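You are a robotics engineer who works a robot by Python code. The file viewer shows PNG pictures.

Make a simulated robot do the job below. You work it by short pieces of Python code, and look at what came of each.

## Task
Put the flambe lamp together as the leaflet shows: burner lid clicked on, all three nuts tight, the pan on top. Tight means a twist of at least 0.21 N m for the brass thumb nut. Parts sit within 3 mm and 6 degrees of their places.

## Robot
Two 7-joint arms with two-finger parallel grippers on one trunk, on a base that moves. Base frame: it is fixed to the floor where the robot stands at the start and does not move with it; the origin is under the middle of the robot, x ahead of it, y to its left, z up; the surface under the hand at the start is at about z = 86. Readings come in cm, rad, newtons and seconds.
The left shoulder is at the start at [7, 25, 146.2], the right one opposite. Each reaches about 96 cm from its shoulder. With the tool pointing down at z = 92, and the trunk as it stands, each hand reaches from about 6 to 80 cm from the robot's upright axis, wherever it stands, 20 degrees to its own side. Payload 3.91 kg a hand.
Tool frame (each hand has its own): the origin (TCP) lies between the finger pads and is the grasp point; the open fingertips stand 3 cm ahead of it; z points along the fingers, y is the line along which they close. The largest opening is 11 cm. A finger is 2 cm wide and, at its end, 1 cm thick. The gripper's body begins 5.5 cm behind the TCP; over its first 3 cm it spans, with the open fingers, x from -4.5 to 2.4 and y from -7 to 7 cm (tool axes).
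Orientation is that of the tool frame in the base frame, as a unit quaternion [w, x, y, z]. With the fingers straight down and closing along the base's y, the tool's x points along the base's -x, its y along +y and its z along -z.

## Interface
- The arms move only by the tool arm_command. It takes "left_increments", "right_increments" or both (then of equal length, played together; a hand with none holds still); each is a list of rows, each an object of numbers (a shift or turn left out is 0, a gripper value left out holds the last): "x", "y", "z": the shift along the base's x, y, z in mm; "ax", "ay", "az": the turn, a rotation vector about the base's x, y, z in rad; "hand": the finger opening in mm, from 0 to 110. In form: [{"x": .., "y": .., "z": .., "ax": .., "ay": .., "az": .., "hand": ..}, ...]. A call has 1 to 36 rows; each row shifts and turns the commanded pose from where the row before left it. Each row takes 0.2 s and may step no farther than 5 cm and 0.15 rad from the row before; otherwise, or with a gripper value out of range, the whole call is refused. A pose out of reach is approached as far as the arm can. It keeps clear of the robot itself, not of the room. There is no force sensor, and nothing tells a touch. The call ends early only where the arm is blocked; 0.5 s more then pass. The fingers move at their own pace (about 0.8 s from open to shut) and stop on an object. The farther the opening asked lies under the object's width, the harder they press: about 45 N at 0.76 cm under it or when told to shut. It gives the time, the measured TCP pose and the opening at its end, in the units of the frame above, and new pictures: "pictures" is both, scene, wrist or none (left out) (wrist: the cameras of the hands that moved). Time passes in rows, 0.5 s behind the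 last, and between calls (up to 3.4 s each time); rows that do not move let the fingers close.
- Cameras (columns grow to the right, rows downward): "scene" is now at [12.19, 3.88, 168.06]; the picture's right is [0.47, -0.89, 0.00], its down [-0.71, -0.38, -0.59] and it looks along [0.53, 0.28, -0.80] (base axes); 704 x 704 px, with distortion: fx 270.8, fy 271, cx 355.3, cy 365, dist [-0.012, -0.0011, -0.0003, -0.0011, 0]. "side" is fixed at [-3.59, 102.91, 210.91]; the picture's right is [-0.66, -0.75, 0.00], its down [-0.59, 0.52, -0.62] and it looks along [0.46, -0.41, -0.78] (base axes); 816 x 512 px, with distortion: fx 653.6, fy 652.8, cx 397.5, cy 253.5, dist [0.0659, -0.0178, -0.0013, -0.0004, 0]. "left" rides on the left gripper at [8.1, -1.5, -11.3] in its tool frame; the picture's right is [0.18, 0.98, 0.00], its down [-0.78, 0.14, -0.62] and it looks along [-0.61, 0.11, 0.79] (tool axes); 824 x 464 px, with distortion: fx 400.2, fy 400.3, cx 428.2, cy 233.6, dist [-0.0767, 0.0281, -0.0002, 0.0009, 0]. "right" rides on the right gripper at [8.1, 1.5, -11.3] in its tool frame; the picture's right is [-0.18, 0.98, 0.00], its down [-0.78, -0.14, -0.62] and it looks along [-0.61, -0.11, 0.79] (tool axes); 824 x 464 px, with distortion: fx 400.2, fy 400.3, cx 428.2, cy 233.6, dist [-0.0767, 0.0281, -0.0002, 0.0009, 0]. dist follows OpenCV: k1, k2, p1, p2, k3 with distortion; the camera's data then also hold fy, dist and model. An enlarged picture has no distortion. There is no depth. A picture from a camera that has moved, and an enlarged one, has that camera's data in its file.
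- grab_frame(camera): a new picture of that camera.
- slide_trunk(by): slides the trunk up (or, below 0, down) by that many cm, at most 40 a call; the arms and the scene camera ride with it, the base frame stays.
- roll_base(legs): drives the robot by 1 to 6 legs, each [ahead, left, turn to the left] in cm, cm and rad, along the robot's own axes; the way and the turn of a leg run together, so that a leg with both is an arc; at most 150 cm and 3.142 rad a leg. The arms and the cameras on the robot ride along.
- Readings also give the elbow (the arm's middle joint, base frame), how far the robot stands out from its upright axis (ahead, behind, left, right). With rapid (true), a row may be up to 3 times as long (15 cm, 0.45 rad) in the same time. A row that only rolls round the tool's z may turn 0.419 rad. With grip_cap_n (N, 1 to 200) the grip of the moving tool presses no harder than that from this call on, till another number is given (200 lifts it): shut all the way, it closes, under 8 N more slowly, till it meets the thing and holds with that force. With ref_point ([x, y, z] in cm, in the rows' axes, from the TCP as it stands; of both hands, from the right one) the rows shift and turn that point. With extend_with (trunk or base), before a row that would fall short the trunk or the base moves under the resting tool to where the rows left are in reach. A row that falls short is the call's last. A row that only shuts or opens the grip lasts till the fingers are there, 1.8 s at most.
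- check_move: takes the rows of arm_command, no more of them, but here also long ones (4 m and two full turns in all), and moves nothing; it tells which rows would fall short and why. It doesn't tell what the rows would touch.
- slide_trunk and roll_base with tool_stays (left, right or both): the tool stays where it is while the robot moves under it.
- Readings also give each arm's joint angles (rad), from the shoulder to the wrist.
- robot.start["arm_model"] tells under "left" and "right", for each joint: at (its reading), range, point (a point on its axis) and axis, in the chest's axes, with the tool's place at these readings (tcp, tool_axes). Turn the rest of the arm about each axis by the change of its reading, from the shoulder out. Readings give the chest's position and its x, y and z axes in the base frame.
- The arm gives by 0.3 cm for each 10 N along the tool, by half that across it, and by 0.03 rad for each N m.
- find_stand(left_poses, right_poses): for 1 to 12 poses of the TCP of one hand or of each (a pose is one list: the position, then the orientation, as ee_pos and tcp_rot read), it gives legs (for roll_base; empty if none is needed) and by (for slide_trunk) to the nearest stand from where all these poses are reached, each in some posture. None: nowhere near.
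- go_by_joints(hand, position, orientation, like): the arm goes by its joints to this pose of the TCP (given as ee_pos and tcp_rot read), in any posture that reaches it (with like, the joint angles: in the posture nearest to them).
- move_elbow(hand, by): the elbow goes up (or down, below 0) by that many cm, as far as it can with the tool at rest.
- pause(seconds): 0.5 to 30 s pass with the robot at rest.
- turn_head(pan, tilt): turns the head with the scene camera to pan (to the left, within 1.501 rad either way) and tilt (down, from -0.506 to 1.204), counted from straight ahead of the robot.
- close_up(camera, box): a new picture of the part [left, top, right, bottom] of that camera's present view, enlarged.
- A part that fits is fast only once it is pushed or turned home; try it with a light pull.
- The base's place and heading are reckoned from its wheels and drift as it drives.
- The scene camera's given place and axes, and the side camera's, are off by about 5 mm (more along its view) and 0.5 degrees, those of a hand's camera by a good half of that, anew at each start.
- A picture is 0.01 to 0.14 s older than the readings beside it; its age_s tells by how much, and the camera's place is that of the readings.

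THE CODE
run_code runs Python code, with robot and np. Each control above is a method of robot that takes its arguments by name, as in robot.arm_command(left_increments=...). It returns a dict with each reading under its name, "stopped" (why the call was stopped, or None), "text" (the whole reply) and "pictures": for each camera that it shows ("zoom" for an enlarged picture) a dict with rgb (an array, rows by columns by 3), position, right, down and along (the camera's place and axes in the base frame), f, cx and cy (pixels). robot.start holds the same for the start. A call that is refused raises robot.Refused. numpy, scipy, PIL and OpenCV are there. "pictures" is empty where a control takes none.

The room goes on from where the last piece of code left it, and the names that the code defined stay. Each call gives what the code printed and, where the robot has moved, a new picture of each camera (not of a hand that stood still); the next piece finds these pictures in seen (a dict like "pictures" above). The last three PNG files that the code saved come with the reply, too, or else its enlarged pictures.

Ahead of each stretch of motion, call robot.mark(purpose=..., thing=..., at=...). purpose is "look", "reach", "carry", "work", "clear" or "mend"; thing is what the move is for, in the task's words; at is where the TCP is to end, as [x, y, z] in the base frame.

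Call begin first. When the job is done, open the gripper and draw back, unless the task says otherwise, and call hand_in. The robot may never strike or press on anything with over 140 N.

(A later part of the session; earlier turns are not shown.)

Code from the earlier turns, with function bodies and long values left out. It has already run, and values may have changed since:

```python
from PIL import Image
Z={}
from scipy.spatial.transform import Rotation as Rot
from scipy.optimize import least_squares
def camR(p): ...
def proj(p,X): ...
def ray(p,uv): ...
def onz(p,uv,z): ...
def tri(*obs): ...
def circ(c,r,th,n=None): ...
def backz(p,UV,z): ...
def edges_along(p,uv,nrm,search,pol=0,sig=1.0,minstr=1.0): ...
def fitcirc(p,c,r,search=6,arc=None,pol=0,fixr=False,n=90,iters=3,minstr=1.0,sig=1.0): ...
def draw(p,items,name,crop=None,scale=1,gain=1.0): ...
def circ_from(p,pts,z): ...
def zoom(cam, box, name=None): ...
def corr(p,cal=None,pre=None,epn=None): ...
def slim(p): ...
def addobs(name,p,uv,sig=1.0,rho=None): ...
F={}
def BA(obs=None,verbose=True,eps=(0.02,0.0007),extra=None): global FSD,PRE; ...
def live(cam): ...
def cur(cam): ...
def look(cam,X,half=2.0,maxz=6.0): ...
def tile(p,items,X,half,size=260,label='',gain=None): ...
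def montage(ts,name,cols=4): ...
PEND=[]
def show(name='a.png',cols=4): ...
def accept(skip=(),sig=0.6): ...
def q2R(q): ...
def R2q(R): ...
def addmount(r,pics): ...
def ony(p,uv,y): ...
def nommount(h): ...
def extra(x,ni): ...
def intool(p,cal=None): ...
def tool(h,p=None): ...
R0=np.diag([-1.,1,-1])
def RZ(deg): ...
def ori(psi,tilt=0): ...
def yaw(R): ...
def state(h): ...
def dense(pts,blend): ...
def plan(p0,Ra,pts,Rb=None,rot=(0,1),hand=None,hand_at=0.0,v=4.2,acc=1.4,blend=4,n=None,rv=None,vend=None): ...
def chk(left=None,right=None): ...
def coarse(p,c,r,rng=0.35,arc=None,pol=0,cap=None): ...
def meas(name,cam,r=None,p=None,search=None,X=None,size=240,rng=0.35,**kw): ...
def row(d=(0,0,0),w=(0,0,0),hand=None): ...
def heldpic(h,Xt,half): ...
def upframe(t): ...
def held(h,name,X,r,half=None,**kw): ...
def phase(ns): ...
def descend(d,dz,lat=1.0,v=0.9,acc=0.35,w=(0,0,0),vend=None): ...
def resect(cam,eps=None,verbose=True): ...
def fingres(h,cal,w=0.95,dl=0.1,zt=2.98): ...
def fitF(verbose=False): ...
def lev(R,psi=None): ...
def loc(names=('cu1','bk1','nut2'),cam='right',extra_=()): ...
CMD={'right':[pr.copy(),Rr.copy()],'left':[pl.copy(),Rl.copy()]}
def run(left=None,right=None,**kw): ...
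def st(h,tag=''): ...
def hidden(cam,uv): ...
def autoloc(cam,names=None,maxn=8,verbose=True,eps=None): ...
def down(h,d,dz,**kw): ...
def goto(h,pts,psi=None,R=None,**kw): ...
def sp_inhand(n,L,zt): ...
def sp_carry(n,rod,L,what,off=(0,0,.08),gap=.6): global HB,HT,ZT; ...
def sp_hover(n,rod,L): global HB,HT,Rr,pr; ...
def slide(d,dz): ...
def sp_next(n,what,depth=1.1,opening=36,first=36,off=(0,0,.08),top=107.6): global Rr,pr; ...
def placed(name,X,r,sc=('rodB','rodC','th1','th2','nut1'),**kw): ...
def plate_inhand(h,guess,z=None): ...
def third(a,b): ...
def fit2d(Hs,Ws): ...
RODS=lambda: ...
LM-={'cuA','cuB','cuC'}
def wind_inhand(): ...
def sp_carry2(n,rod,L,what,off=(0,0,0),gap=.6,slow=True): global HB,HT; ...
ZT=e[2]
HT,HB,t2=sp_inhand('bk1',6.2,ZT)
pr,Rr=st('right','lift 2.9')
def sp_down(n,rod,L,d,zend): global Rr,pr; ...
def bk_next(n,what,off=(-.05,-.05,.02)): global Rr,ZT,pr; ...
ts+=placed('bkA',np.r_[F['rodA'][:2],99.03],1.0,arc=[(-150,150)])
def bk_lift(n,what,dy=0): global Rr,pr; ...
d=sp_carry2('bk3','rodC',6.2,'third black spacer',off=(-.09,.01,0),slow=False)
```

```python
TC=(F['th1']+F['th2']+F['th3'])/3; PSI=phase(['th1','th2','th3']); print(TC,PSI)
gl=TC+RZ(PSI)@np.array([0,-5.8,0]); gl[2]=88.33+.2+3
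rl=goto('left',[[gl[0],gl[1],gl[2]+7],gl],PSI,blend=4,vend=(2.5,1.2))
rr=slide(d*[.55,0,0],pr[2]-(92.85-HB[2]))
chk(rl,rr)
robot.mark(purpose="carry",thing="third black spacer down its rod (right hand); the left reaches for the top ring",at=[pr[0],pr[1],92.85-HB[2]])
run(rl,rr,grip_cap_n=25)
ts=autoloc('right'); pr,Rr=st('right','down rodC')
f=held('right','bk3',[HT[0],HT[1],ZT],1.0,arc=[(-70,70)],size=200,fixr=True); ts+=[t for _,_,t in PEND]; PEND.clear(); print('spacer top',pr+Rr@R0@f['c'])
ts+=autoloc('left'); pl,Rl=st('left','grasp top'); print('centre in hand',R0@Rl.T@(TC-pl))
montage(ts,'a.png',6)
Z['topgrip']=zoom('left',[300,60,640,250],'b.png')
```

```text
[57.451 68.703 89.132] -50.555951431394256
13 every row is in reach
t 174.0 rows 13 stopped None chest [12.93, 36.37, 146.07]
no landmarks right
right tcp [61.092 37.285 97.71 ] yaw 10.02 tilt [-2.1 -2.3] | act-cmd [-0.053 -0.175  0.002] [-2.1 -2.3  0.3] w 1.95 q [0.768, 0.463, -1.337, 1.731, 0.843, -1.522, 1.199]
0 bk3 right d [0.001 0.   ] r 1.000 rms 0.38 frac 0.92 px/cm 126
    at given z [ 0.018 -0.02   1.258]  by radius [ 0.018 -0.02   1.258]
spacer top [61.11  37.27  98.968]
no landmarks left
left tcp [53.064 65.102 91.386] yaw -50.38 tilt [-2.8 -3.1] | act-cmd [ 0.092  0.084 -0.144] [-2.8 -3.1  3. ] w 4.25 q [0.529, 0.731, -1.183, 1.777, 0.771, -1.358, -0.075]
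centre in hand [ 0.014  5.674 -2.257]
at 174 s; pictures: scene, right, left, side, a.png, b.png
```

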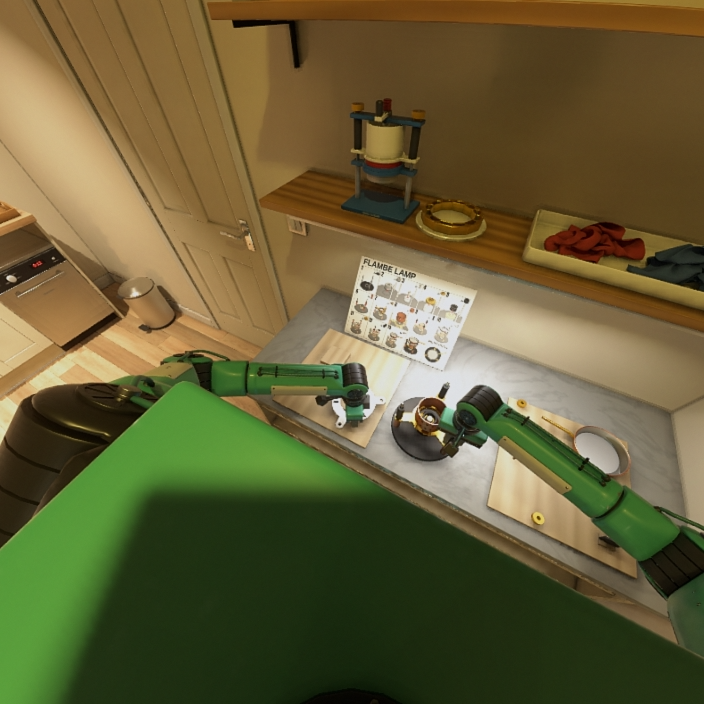

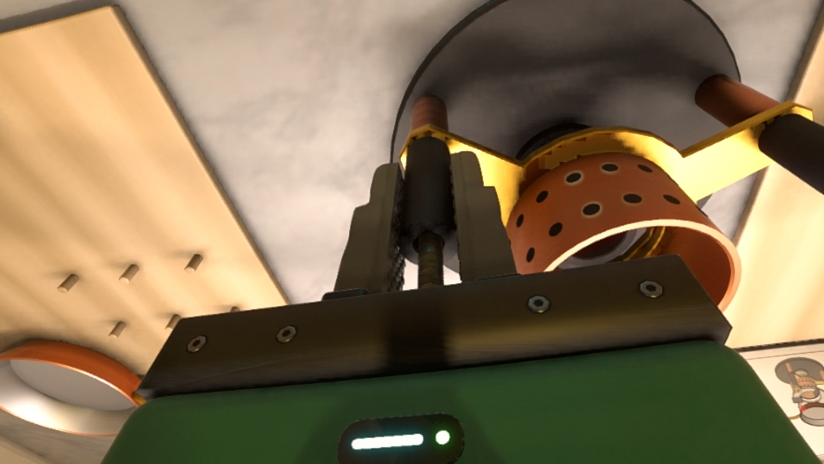

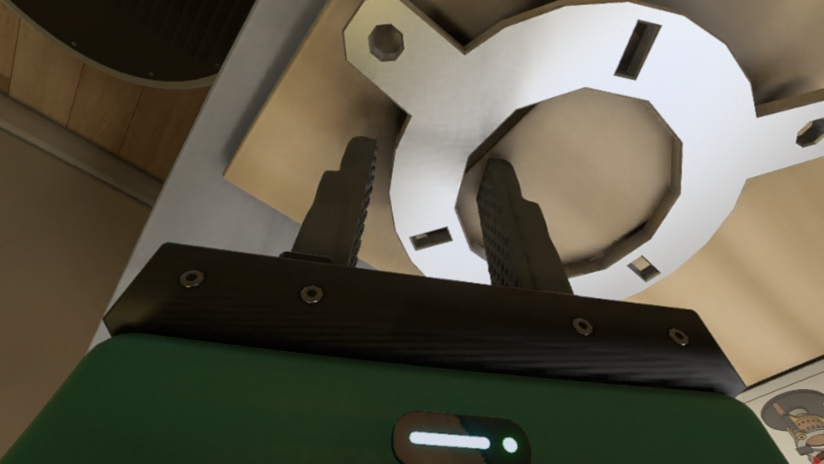

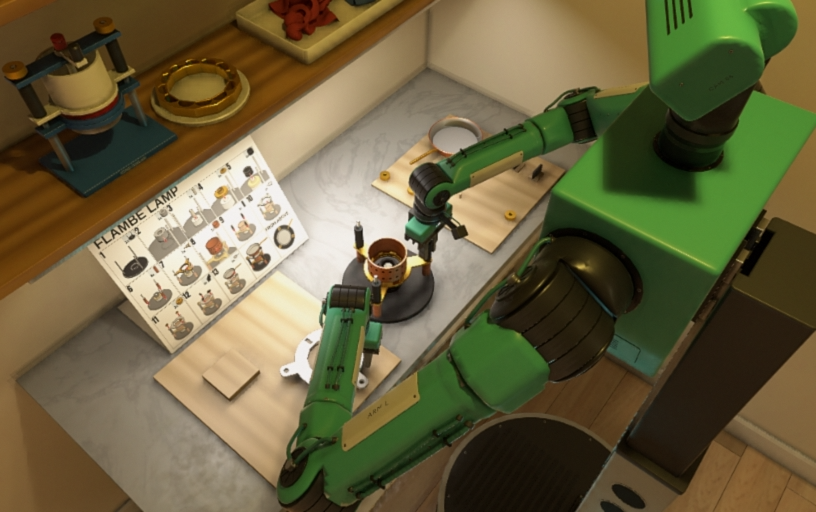

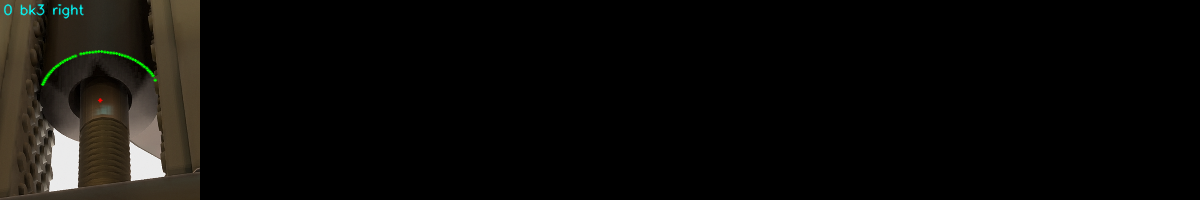

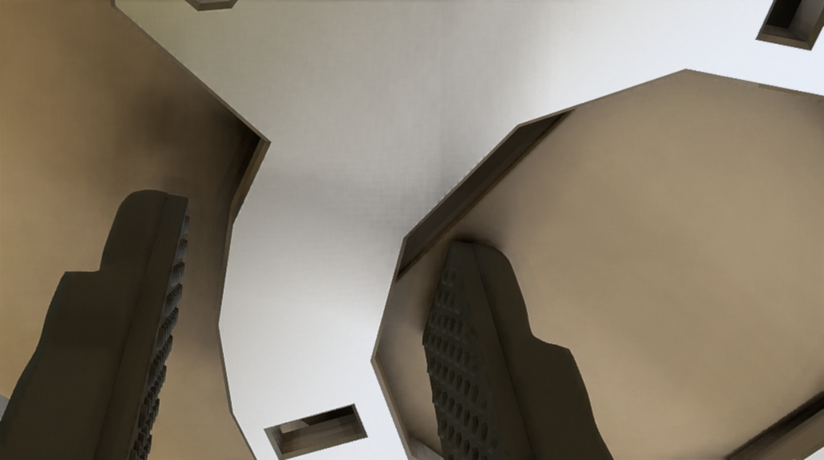

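```python
meas('th2','left',pol=1,size=300); meas('th3','left',pol=1,size=300); show('a.png',2); accept(sig=2); resect('left')
pl,Rl=st('left','grasp top'); print('centre in hand',R0@Rl.T@(TC-pl))
def topart(X): return RZ(-PSI)@(X-TC)
p=corr(Z['topgrip'])
for nm,uvs in[('slot',[(264,429),(355,404),(367,437),(277,459)]),('inner',[(371,360),(402,238),(518,125),(686,69)]),('outer',[(270,141),(233,226),(219,324),(233,411)])]:
    for uv in uvs: X=topart(onz(p,uv,89.132)); print(nm,X,round(np.hypot(*X[:2]),3),round(np.degrees(np.arctan2(X[1],X[0])),1),'in slot axes',(RZ(60)@X)[:2])
Z['slot180']=look('left',TC+RZ(PSI)@np.array([-5.9,0,0]),1.3); Image.fromarray(Z['slot180']['rgb']).save('b.png')
Z['hole240']=look('left',F['th2'],1.3); Image.fromarray(Z['hole240']['rgb']).save('c.png')
```

```text
0 th2 left d [0.027 0.057] r 0.563 rms 0.74 frac 0.58 px/cm 158
1 th3 left d [-0.029 -0.003] r 0.562 rms 0.66 frac 0.50 px/cm 108
resect left [-0.051  0.038 -0.052] [ 0.128 -0.223  0.384] sd [0.024 0.024 0.024] {'th2': 0.4, 'th3': 0.2}
left tcp [53.032 65.066 91.451] yaw -50.36 tilt [-2.9 -3.2] | act-cmd [ 0.06   0.048 -0.079] [-3.  -3.2  3.4] w 4.25 q [0.529, 0.731, -1.183, 1.777, 0.771, -1.358, -0.075]
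centre in hand [ 0.008  5.722 -2.323]
slot [ 3.036 -6.052  0.   ] 6.771 -63.4 in slot axes [ 6.76  -0.396]
slot [ 2.169 -4.528  0.   ] 5.021 -64.4 in slot axes [ 5.006 -0.385]
slot [ 2.879 -4.149  0.   ] 5.05 -55.2 in slot axes [5.032 0.419]
slot [ 3.709 -5.701  0.   ] 6.802 -57.0 in slot axes [6.792 0.361]
inner [ 1.18  -4.456  0.   ] 4.61 -75.2 in slot axes [ 4.449 -1.206]
inner [-1.192 -4.489  0.   ] 4.645 -104.9 in slot axes [ 3.291 -3.277]
inner [-3.275 -3.258  0.   ] 4.62 -135.1 in slot axes [ 1.184 -4.465]
inner [-4.476 -1.182  0.   ] 4.63 -165.2 in slot axes [-1.214 -4.468]
outer [-2.38  -6.791  0.   ] 7.196 -109.3 in slot axes [ 4.691 -5.456]
outer [-0.914 -7.149  0.   ] 7.207 -97.3 in slot axes [ 5.734 -4.366]
outer [ 0.927 -7.144  0.   ] 7.203 -82.6 in slot axes [ 6.65  -2.769]
outer [ 2.725 -6.668  0.   ] 7.203 -67.8 in slot axes [ 7.137 -0.974]
at 174 s; pictures: a.png, b.png, c.png
```

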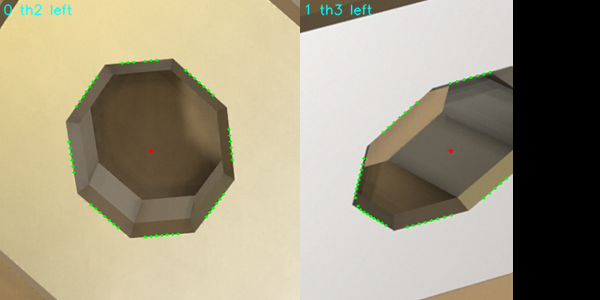

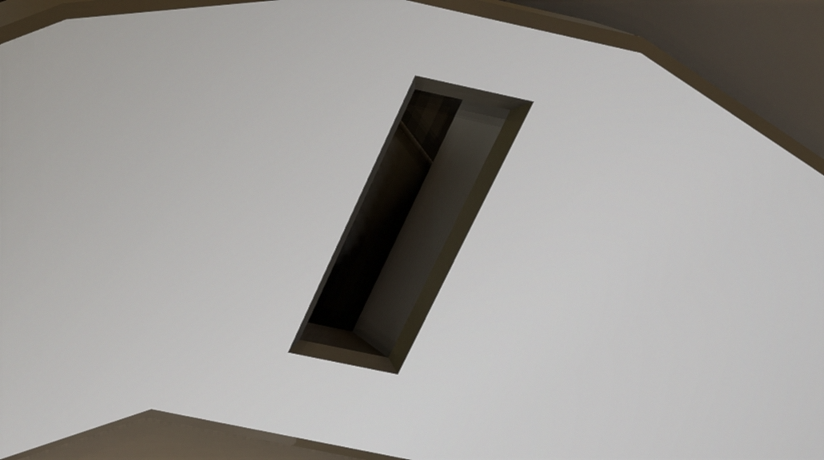

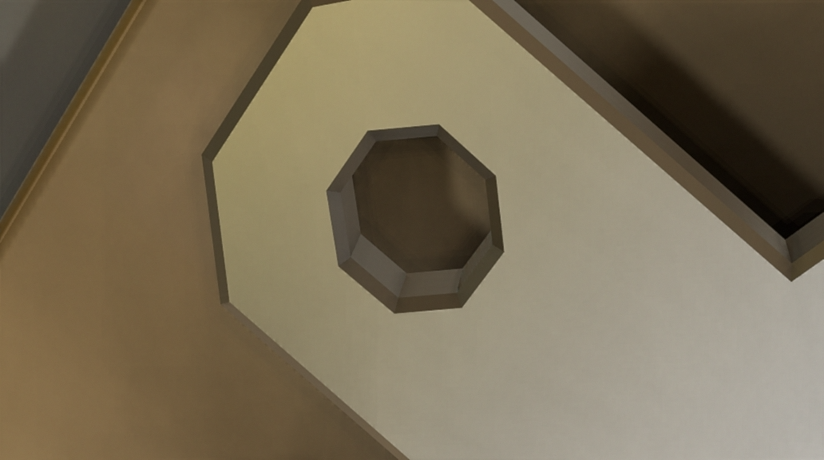

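```python
def poly(c,r,n,a0):
    a=np.radians(a0+np.arange(n+1)*360/n); P=np.c_[c[0]+r*np.cos(a),c[1]+r*np.sin(a),np.zeros(n+1)]; return [(P[i],P[i+1]) for i in range(n)]
TOPM={}
for k in range(3):
    M=RZ(120*k); TOPM['hole%d'%k]=poly(M@[9.2,0,0],.545/np.cos(np.pi/8),8,22.5+120*k)
    M=RZ(120*k+60); P=[M@np.array(v) for v in([5.02,-.39,0],[6.78,-.39,0],[6.78,.39,0],[5.02,.39,0])]; TOPM['slot%d'%k]=[(P[i],P[(i+1)%4]) for i in range(4)]
TOPM['inner']=poly([0,0],4.625,12,15)
def fitedges(views,t,R,searches=(.25,.1,.04),free=None,prior=None,pol=1,npts=8,minstr=1.0,verbose=True):
    """views: [(picture, segments)], segments run counter-clockwise round a dark opening"""
    t=np.array(t,float); R=np.array(R,float); t0,Rs=t.copy(),R.copy(); prior=np.array(prior if prior is not None else [1,1,1,.1,.1,.1])
    for sr in searches:
        data=[]
        for p,segs in views:
            A=np.array([a+(b-a)*u for a,b in segs for u in np.linspace(.18,.82,npts)]); T=np.array([(b-a)/np.linalg.norm(b-a) for a,b in segs for u in range(npts)])
            W=A@R.T+t; uv=proj(p,W); tt=proj(p,W+.01*T@R.T)-uv; tt/=np.linalg.norm(tt,axis=1)[:,None]; nr=np.c_[-tt[:,1],tt[:,0]]
            s=p['f']/np.linalg.norm(W.mean(0)-p['position']); E,idx=edges_along(p,uv,nr,max(2.5,sr*s),pol,minstr=minstr)
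            if len(E): data.append((p,A[idx],E,nr[idx],s))
        def res(x):
            Rx=Rot.from_rotvec(x[3:]).as_matrix()@R; out=[((proj(p,A@Rx.T+t+x[:3])-E)*n).sum(1)/max(.4,.006*s) for p,A,E,n,s in data]
            return np.concatenate(out+[(t+x[:3]-t0)/prior[:3],Rot.from_matrix(Rx@Rs.T).as_rotvec()/prior[3:]])
        x=np.zeros(6)
        for fs in((8,2) if sr>.15 else (1.5,)): x=least_squares(res,x,loss='cauchy',f_scale=fs,x_scale=[.1]*3+[.01]*3).x
        r=res(x); t=t+x[:3]; R=Rot.from_rotvec(x[3:]).as_matrix()@R
    n=len(r)-6; ok=np.abs(r[:n])<2.5; k=0; tl=[]
    for p,A,E,nn,s in data:
        o=ok[k:k+len(E)]; k+=len(E); W=A@R.T+t; c=W.mean(0); tl.append(tile(p,[dict(E=E[o],uv=proj(p,c)[0])],c,np.abs(W-c).max()*1.25+.2,200))
    if verbose: print('fit t',t,'rot(deg)',Rot.from_matrix(R).as_euler('xyz',degrees=True),'inliers %d/%d rms %.2f'%(ok.sum(),n,np.sqrt(np.mean(r[:n][ok]**2))))
    return t,R,tl
def top_inhand(t,R,**kw):
    views=[]
    for nm in('hole2','hole1','slot1','slot2','slot0','inner'):
        c=np.mean([a for a,b in TOPM[nm]],0); views.append((upframe(heldpic('left',R0@(R@c+t),5.2 if nm=='inner' else 1.4)),TOPM[nm]))
    return fitedges(views,t,R,**kw)
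tH,RH,tl=top_inhand(R0@Rl.T@(TC-pl),R0@Rl.T@RZ(PSI)); montage(tl,'a.png',6)
```

```text
fit t [ 0.003  5.724 -2.318] rot(deg) [-0.11   0.135 -0.279] inliers 202/293 rms 0.93
at 174 s; pictures: a.png
```

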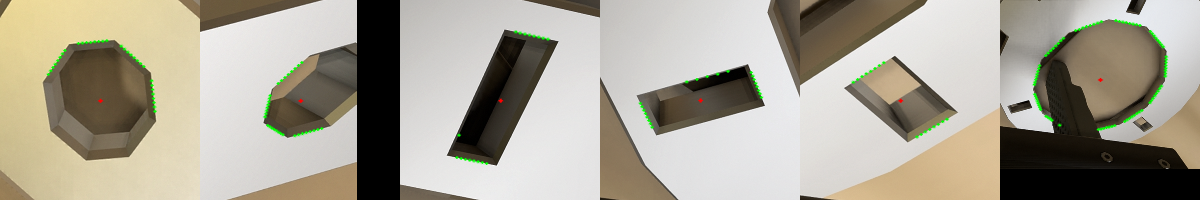

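```python
p=corr(Z['slot180']); print([topart(onz(p,uv,89.132)) for uv in[(415,76),(533,101),(398,374),(288,352)]])
p=corr(Z['hole240']); V=np.array([topart(onz(p,uv,89.132)) for uv in[(368,130),(439,124),(496,176),(504,251),(463,307),(395,313),(337,264),(327,190)]]); c=V.mean(0); print(c,np.linalg.norm(V-c,axis=1),np.degrees(np.arctan2((V-c)[:,1],(V-c)[:,0]))%45)
```

```text
[array([-6.779, -0.41 ,  0.   ]), array([-6.784,  0.42 ,  0.   ]), array([-5.027,  0.428,  0.   ]), array([-5.026, -0.41 ,  0.   ])]
[-4.604 -7.958  0.   ] [0.604 0.602 0.602 0.602 0.608 0.605 0.609 0.601] [37.426 37.591 37.02  37.507 38.028 37.862 36.314 37.384]
at 174 s; pictures: none, as the robot has not moved
```

```python
for k in range(3):
    M=RZ(120*k); TOPM['hole%d'%k]=poly(M@[9.2,0,0],.604,8,22.5+120*k)
    M=RZ(120*k+60); P=[M@np.array(v) for v in([5.025,-.417,0],[6.78,-.417,0],[6.78,.417,0],[5.025,.417,0])]; TOPM['slot%d'%k]=[(P[i],P[(i+1)%4]) for i in range(4)]
tH,RH,tl=top_inhand(tH,RH)
def gotoyaw(h,pts,psi,cur_psi=None,**kw):
    """turn about the vertical by the unwrapped change of yaw"""
    p0,Rc=CMD[h]; dpsi=psi-PSIU[h]; PSIU[h]=psi
    return plan(p0,Rc,pts,rv=[0,0,np.radians(dpsi)],**kw)
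PSIU={'right':10.0,'left':PSI}
K=F['nut1']; g=np.array([K[0],K[1],K[2]-1.1+3]); p0=CMD['right'][0]
rr=[row(hand=36),row(),row()]+gotoyaw('right',[[p0[0],p0[1],107.6],[g[0],g[1]+5,106],[g[0],g[1],g[2]+6],g],190,rot=(.17,.9),blend=[2.6,7,4],vend=(2,1.2),hand=44,hand_at=.4)
rl=[row(Rl@R0@np.array([0,tH[1]-5.807,-.07])),row(),row(hand=0)]
print(len(rr)); chk(rl,rr)
```

```text
fit t [ 0.003  5.727 -2.321] rot(deg) [-0.055  0.236 -0.181] inliers 286/292 rms 0.58
34
34 every row is in reach
at 174 s; pictures: scene, side, 744_zoom.png, 745_zoom.png, 746_zoom.png
```

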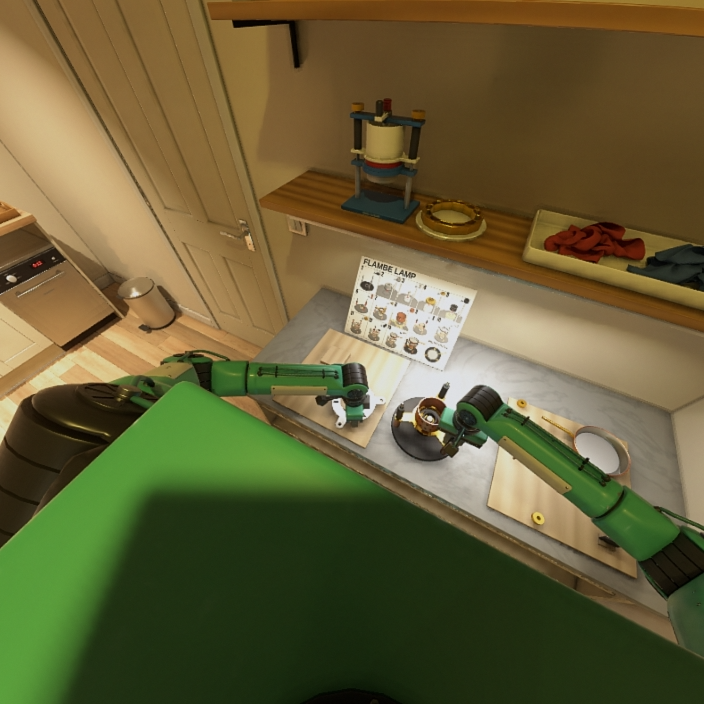

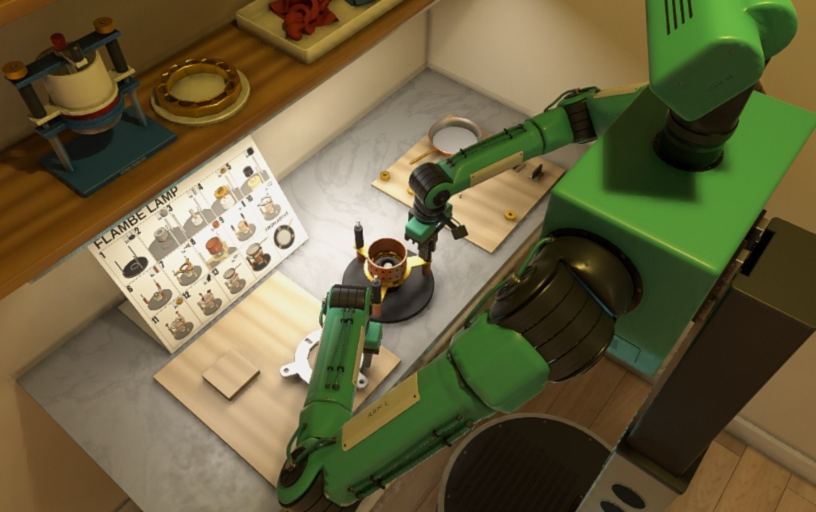

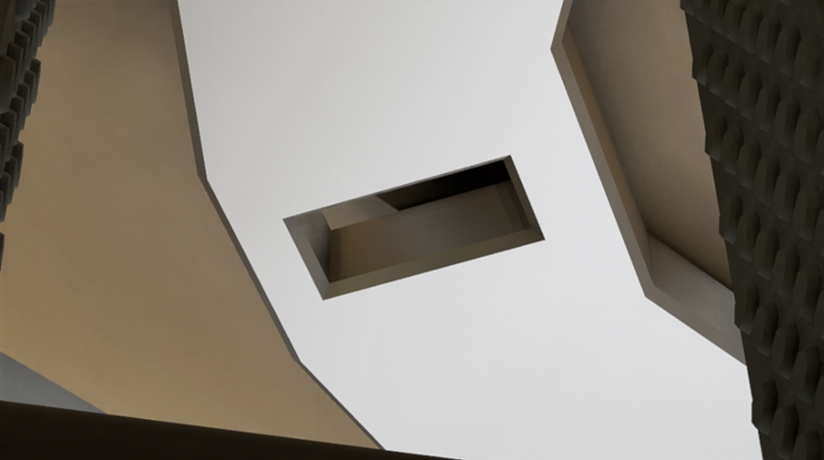

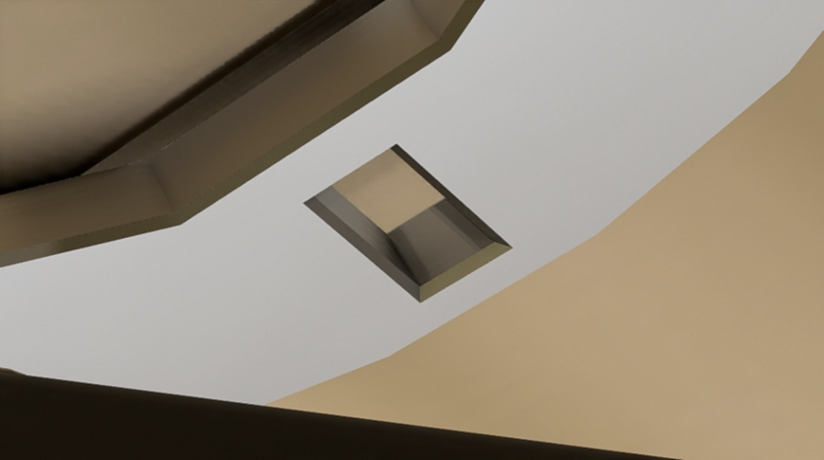

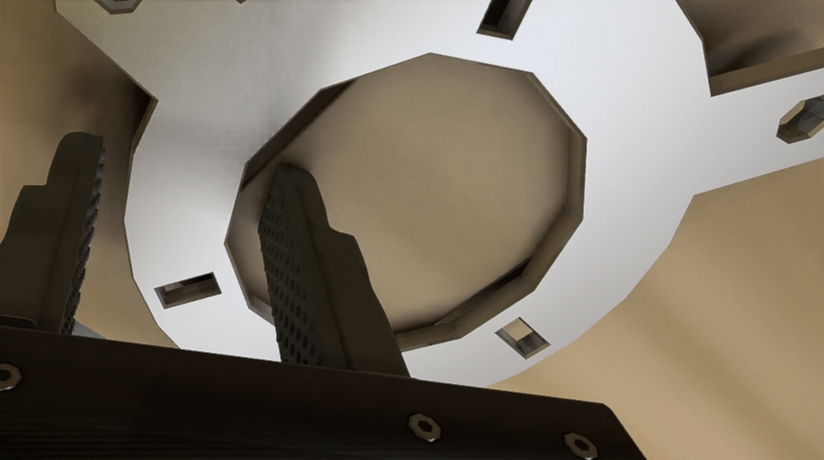

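```python
robot.mark(purpose="reach",thing="first brass thumb nut (right hand); the left grips the top ring",at=g.tolist())
run(rl,rr,grip_cap_n=200)
ts=autoloc('right'); pr,Rr=st('right','grasp nut1'); print('nut in hand',R0@Rr.T@(F['nut1']-pr))
pl,Rl=st('left','closed')
tH,RH,tl=top_inhand(tH,RH)
ts+=placed('bkC',np.r_[F['rodC'][:2],99.03],1.0,sc=('rodB','rodC','nut2','nut3'),arc=[(-150,150)])
for n in('rodA','rodB','rodC'): meas(n,'scene',pol=-1,size=200)
meas('rodA','side',pol=-1,size=200); meas('rodC','side',pol=-1,size=200)
montage(ts+tl+[t for _,_,t in PEND],'a.png',7); PEND.clear()
```

```text
t 181.9 rows 34 stopped None chest [12.85, 36.33, 146.07]
no landmarks right
right tcp [60.093  9.367 90.064] yaw -170.07 tilt [1.1 2.8] | act-cmd [-0.027 -0.129 -0.06 ] [ 1.1  2.8 -1.2] w 4.45 q [0.895, 1.023, -1.749, 1.778, 0.979, -0.949, -2.157]
nut in hand [-0.053 -0.119 -1.84 ]
left tcp [53.112 64.788 91.262] yaw -50.30 tilt [-3.2 -2.2] | act-cmd [ 0.201 -0.179 -0.198] [-3.2 -2.2  4.5] w 2.78 q [0.527, 0.731, -1.183, 1.775, 0.771, -1.356, -0.075]
fit t [-0.09   5.813 -2.266] rot(deg) [-0.057  0.217 -0.126] inliers 271/283 rms 0.57
0 bkC side d [-0.022 -0.079] r 0.995 rms 0.21 frac 0.93 px/cm 27
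1 bkC scene d [ 0.001 -0.113] r 1.031 rms 0.48 frac 0.81 px/cm 20
bkC (array([61.126, 37.338, 98.969]), [0.01, 0.01])
0 rodA scene d [0.013 0.019] r 0.286 rms 0.21 frac 1.00 px/cm 19
1 rodB scene d [-0.002 -0.007] r 0.291 rms 0.11 frac 1.00 px/cm 21
2 rodC scene d [-0.     0.004] r 0.297 rms 0.07 frac 1.00 px/cm 21
3 rodA side d [-0.002  0.018] r 0.293 rms 0.20 frac 1.00 px/cm 27
4 rodC side d [-0.003 -0.001] r 0.291 rms 0.22 frac 1.00 px/cm 27
at 182 s; pictures: scene, right, left, side, a.png
```

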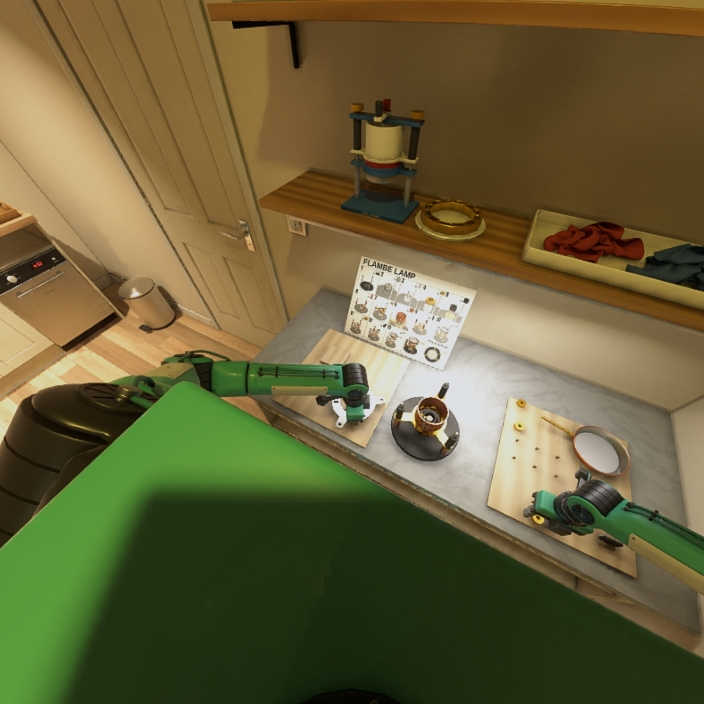

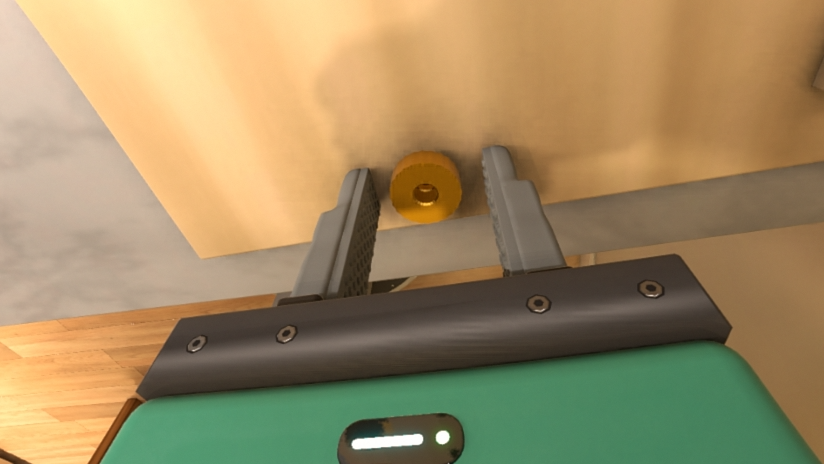

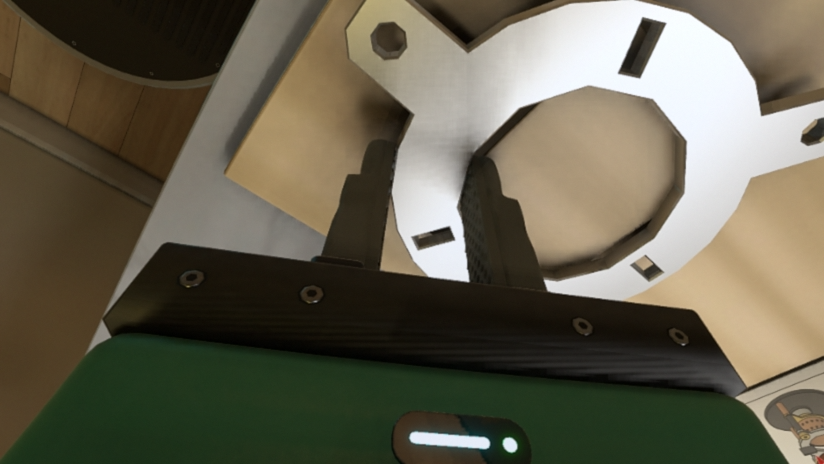

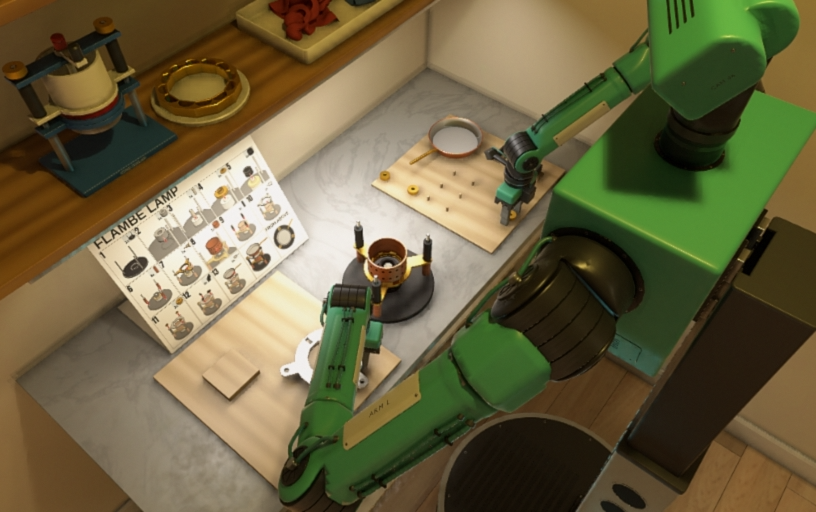

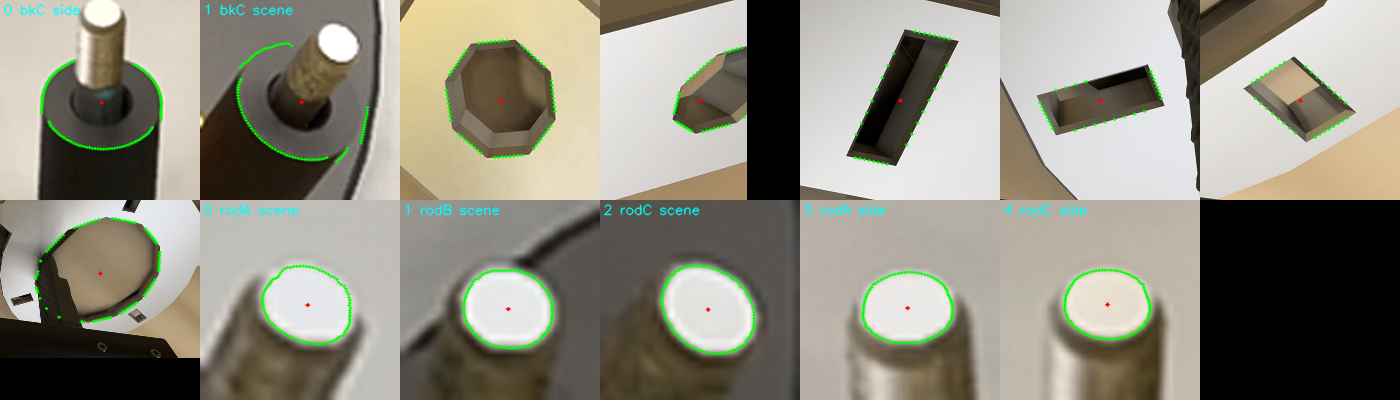

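```python
robot.mark(purpose="carry",thing="top ring onto the rods",at=[65.5,39.95,102.1])
run(left=[row([0,0,z]) for z in(.2,.5,.6,.5,.2)]); LM-={'th1','th2','th3'}
pl,Rl=st('left','lifted')
tH,RH,tl=top_inhand(tH,RH,searches=(.5,.2,.08,.04)); montage(tl,'a.png',6)
print('world tilt (deg)',Rot.from_matrix(Rl@R0@RH).as_euler('xyz',degrees=True))
```

```text
t 183.2 rows 5 stopped None chest [12.87, 36.35, 146.12]
left tcp [52.944 65.051 93.349] yaw -50.33 tilt [-4.3  0.8] | act-cmd [ 0.034  0.084 -0.111] [-4.4  0.8  3.9] w 2.78 q [0.553, 0.752, -1.187, 1.819, 0.799, -1.384, -0.059]
fit t [-0.09   5.813 -2.268] rot(deg) [-0.047  0.227 -0.121] inliers 278/284 rms 0.61
world tilt (deg) [ -0.242   0.065 -50.453]
at 183 s; pictures: scene, left, side, a.png
```

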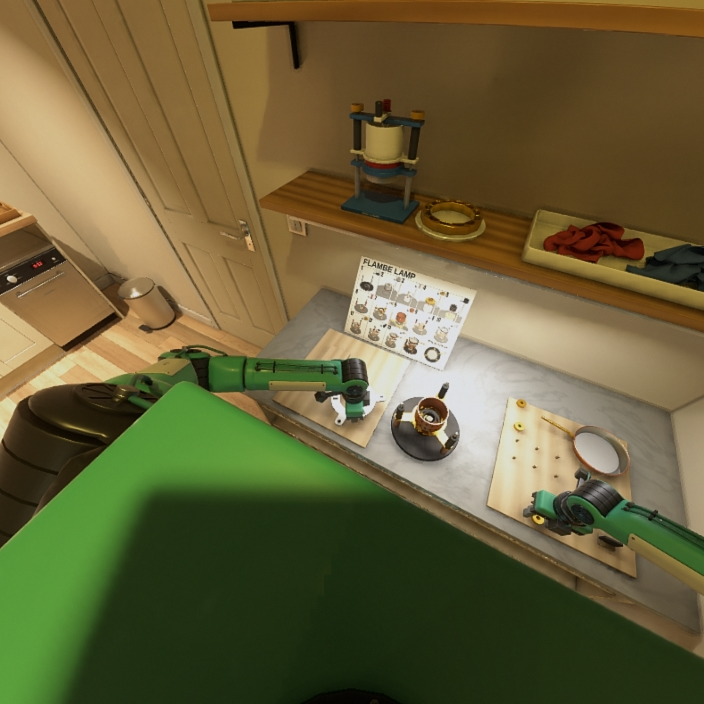

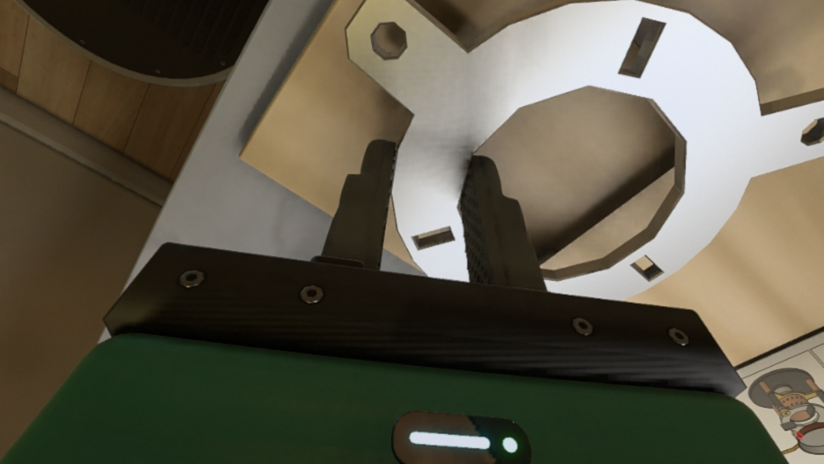

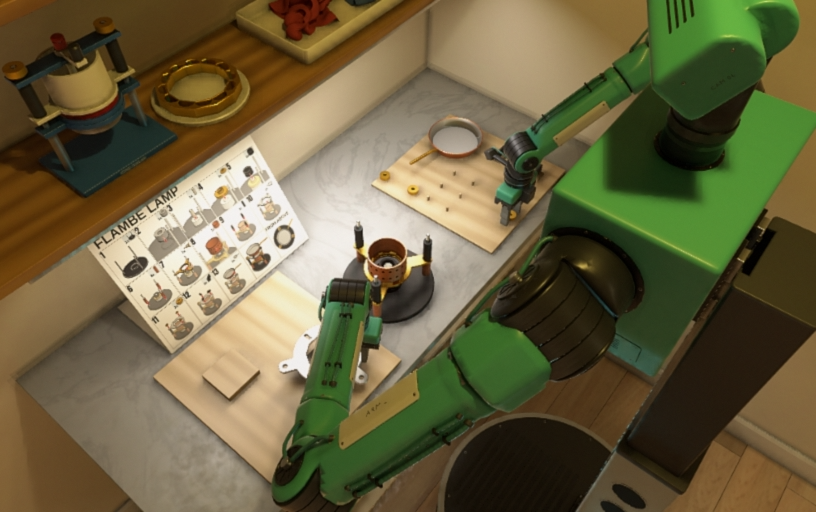

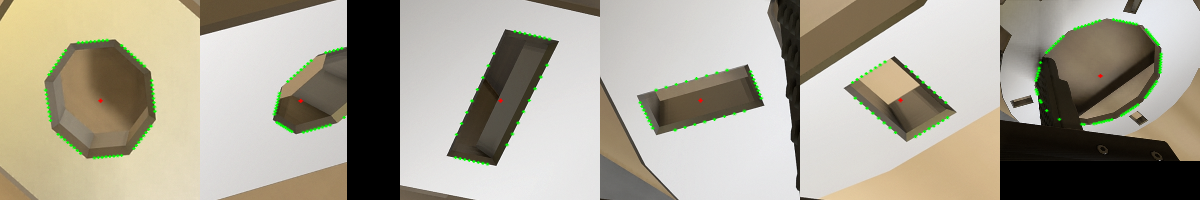

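```python
C=(F['rodA']+F['rodB']+F['rodC'])/3; RPH=phase(['rodA','rodB','rodC'])
Rg=RZ(RPH)@RH.T@R0; g=np.r_[C[:2],101.4+.7+.8]-Rg@R0@tH; gc=g-[.03,-.05,-.05]; p0=CMD['left'][0]
rl=goto('left',[[p0[0],p0[1],107.4],[gc[0],gc[1],107.4],gc],R=Rg,rot=(.25,.85),blend=[5,2.0],vend=(1.5,.9),v=3.6,acc=1.0); PSIU['left']=RPH
chk(rl); run(rl)
ts=autoloc('left'); pl,Rl=st('left','hover'); print(g)
tH,RH,tl=top_inhand(tH,RH)
def top_world(t,R,cams=('scene','side'),parts=('hole0','hole1','hole2','slot0','slot1','slot2','inner'),**kw):
    views=[]
    for c in cams:
        p=look(c,t,10.5); views.append((p,[s for nm in parts for s in TOPM[nm]]))
    return fitedges(views,t,R,npts=4,**kw)
tW,RW=pl+Rl@R0@tH,Rl@R0@RH; print('by hand',tW,Rot.from_matrix(RW).as_euler('xyz',degrees=True))
t2,R2,tl2=top_world(tW,RW,prior=[.2,.2,.08,.003,.003,.01])
for t_,R_ in((tW,RW),(t2,R2)): print([F[n]-(t_+R_@RZ(120*k)@[9.2,0,0]) for k,n in enumerate(('rodA','rodB','rodC'))])
montage(ts+tl+tl2,'a.png',6)
```

```text
17 every row is in reach
t 187.1 rows 17 stopped None chest [13.06, 36.08, 146.26]
resect left [-0.032 -0.047 -0.023] [-0.771  0.741 -0.448] sd [0.054 0.047 0.064] {'nut2': 0.1}
left tcp [ 65.578  39.956 105.202] yaw 4.07 tilt [ 0.6 -7.6] | act-cmd [-0.014 -0.037 -0.012] [-0.4 -3.7 -4.5] w 2.78 q [0.782, 0.101, -1.122, 1.515, 0.737, -1.766, 1.035]
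[ 65.621  39.943 105.164]
fit t [-0.088  5.815 -2.271] rot(deg) [-0.083  0.233 -0.118] inliers 269/287 rms 0.48
by hand [ 65.094  45.751 102.931] [-0.077 -0.202  3.956]
fit t [ 65.15   45.688 102.878] rot(deg) [-0.032 -0.072  4.036] inliers 221/263 rms 1.06
[array([ 0.004,  0.021, -1.567]), array([-0.028, -0.038, -1.506]), array([ 0.049, -0.03 , -1.527])]
[array([-0.051,  0.071, -1.493]), array([-0.074,  0.032, -1.47 ]), array([-0.02 ,  0.038, -1.478])]
at 187 s; pictures: scene, left, side, a.png
```

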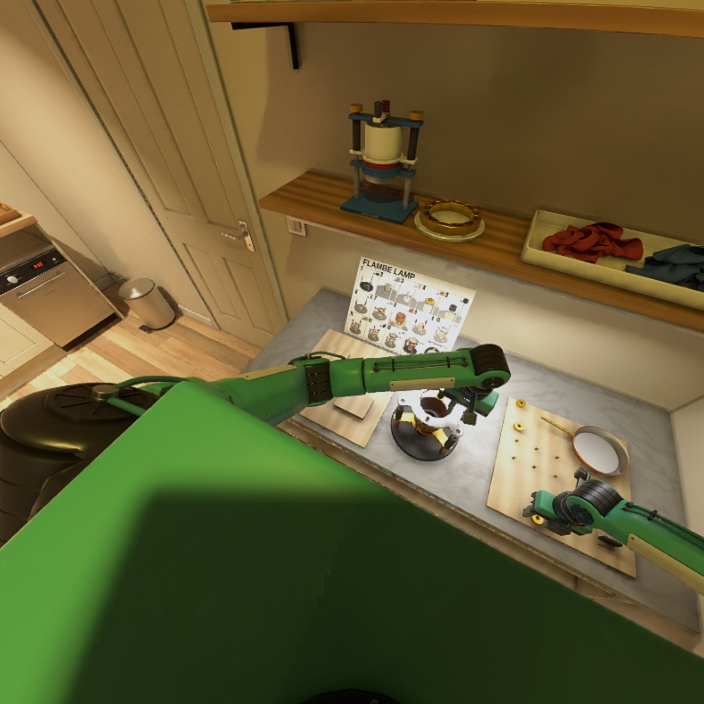

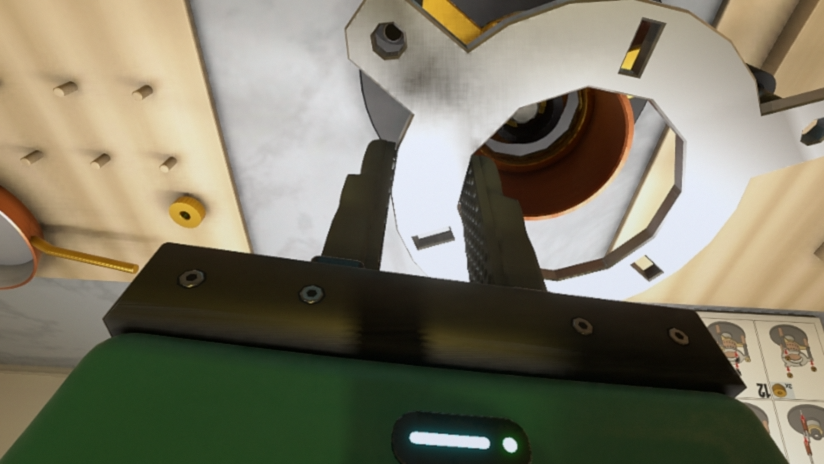

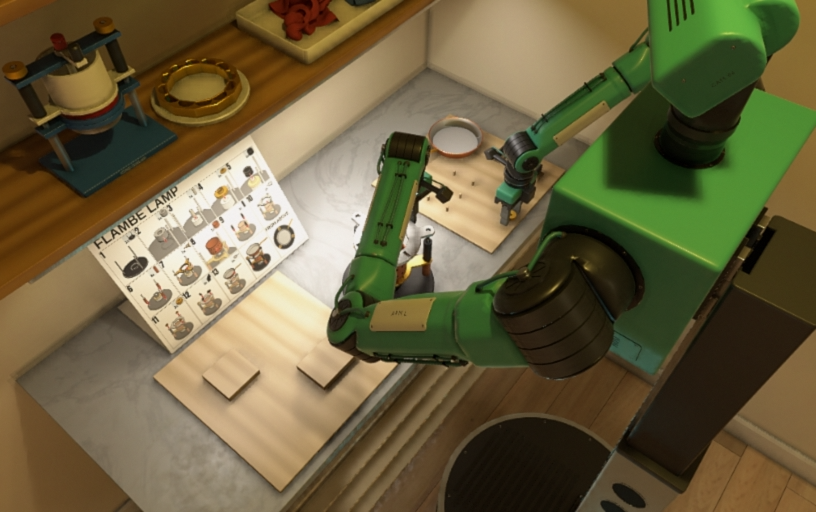

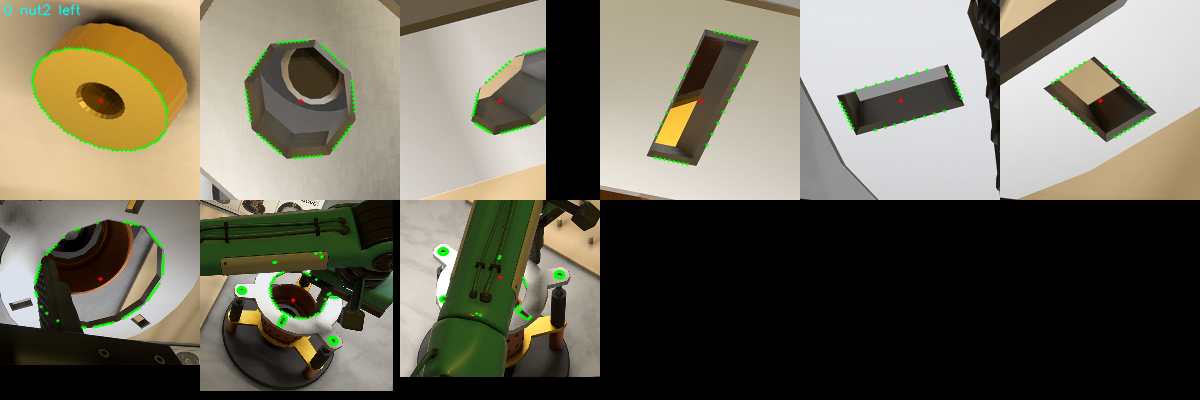

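```python
f=meas('rodC','left',size=300,rng=.15,minstr=.5); show('b.png',2); PEND.clear()
dC=f['c']-(tW+RW@RZ(240)@[9.2,0,0]); print('rod C minus hole, in one picture',dC)
assert np.linalg.norm(dC[:2])<.12
run(left=descend([-.02,.025,0],3.09,lat=.2,v=.45,acc=.16,w=(0,0,np.radians(.15))))
ts=autoloc('left'); pl,Rl=st('left','down')
tH,RH,tl=top_inhand(tH,RH)
tW,RW=pl+Rl@R0@tH,Rl@R0@RH; print('by hand',tW,Rot.from_matrix(RW).as_euler('xyz',degrees=True))
t2,R2,tl2=top_world(tW,RW,prior=[.2,.2,.08,.003,.003,.01])
montage(ts+tl+tl2,'a.png',6)
```

```text
0 rodC left d [-0.036  0.061] r 0.294 rms 0.42 frac 0.79 px/cm 147
rod C minus hole, in one picture [ 0.013  0.03  -1.527]
t 189.3 rows 10 stopped None chest [12.98, 36.14, 146.13]
resect left [-0.047  0.027  0.02 ] [0.302 0.496 0.044] sd [0.035 0.035 0.066] {'collar2': 0.1}
left tcp [ 65.689  39.925 102.075] yaw 4.40 tilt [ 3.8 -5.6] | act-cmd [ 0.118 -0.093 -0.049] [ 2.7 -1.7 -1.3] w 2.78 q [0.768, 0.099, -1.155, 1.461, 0.726, -1.703, 1.026]
fit t [-0.087  5.814 -2.277] rot(deg) [-0.162  0.356 -0.128] inliers 260/279 rms 0.61
by hand [65.169 45.724 99.817] [0.032 0.019 4.276]
fit t [65.16  45.705 99.911] rot(deg) [-0.061  0.264  4.176] inliers 200/257 rms 1.00
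at 189 s; pictures: scene, left, side, b.png, a.png
```

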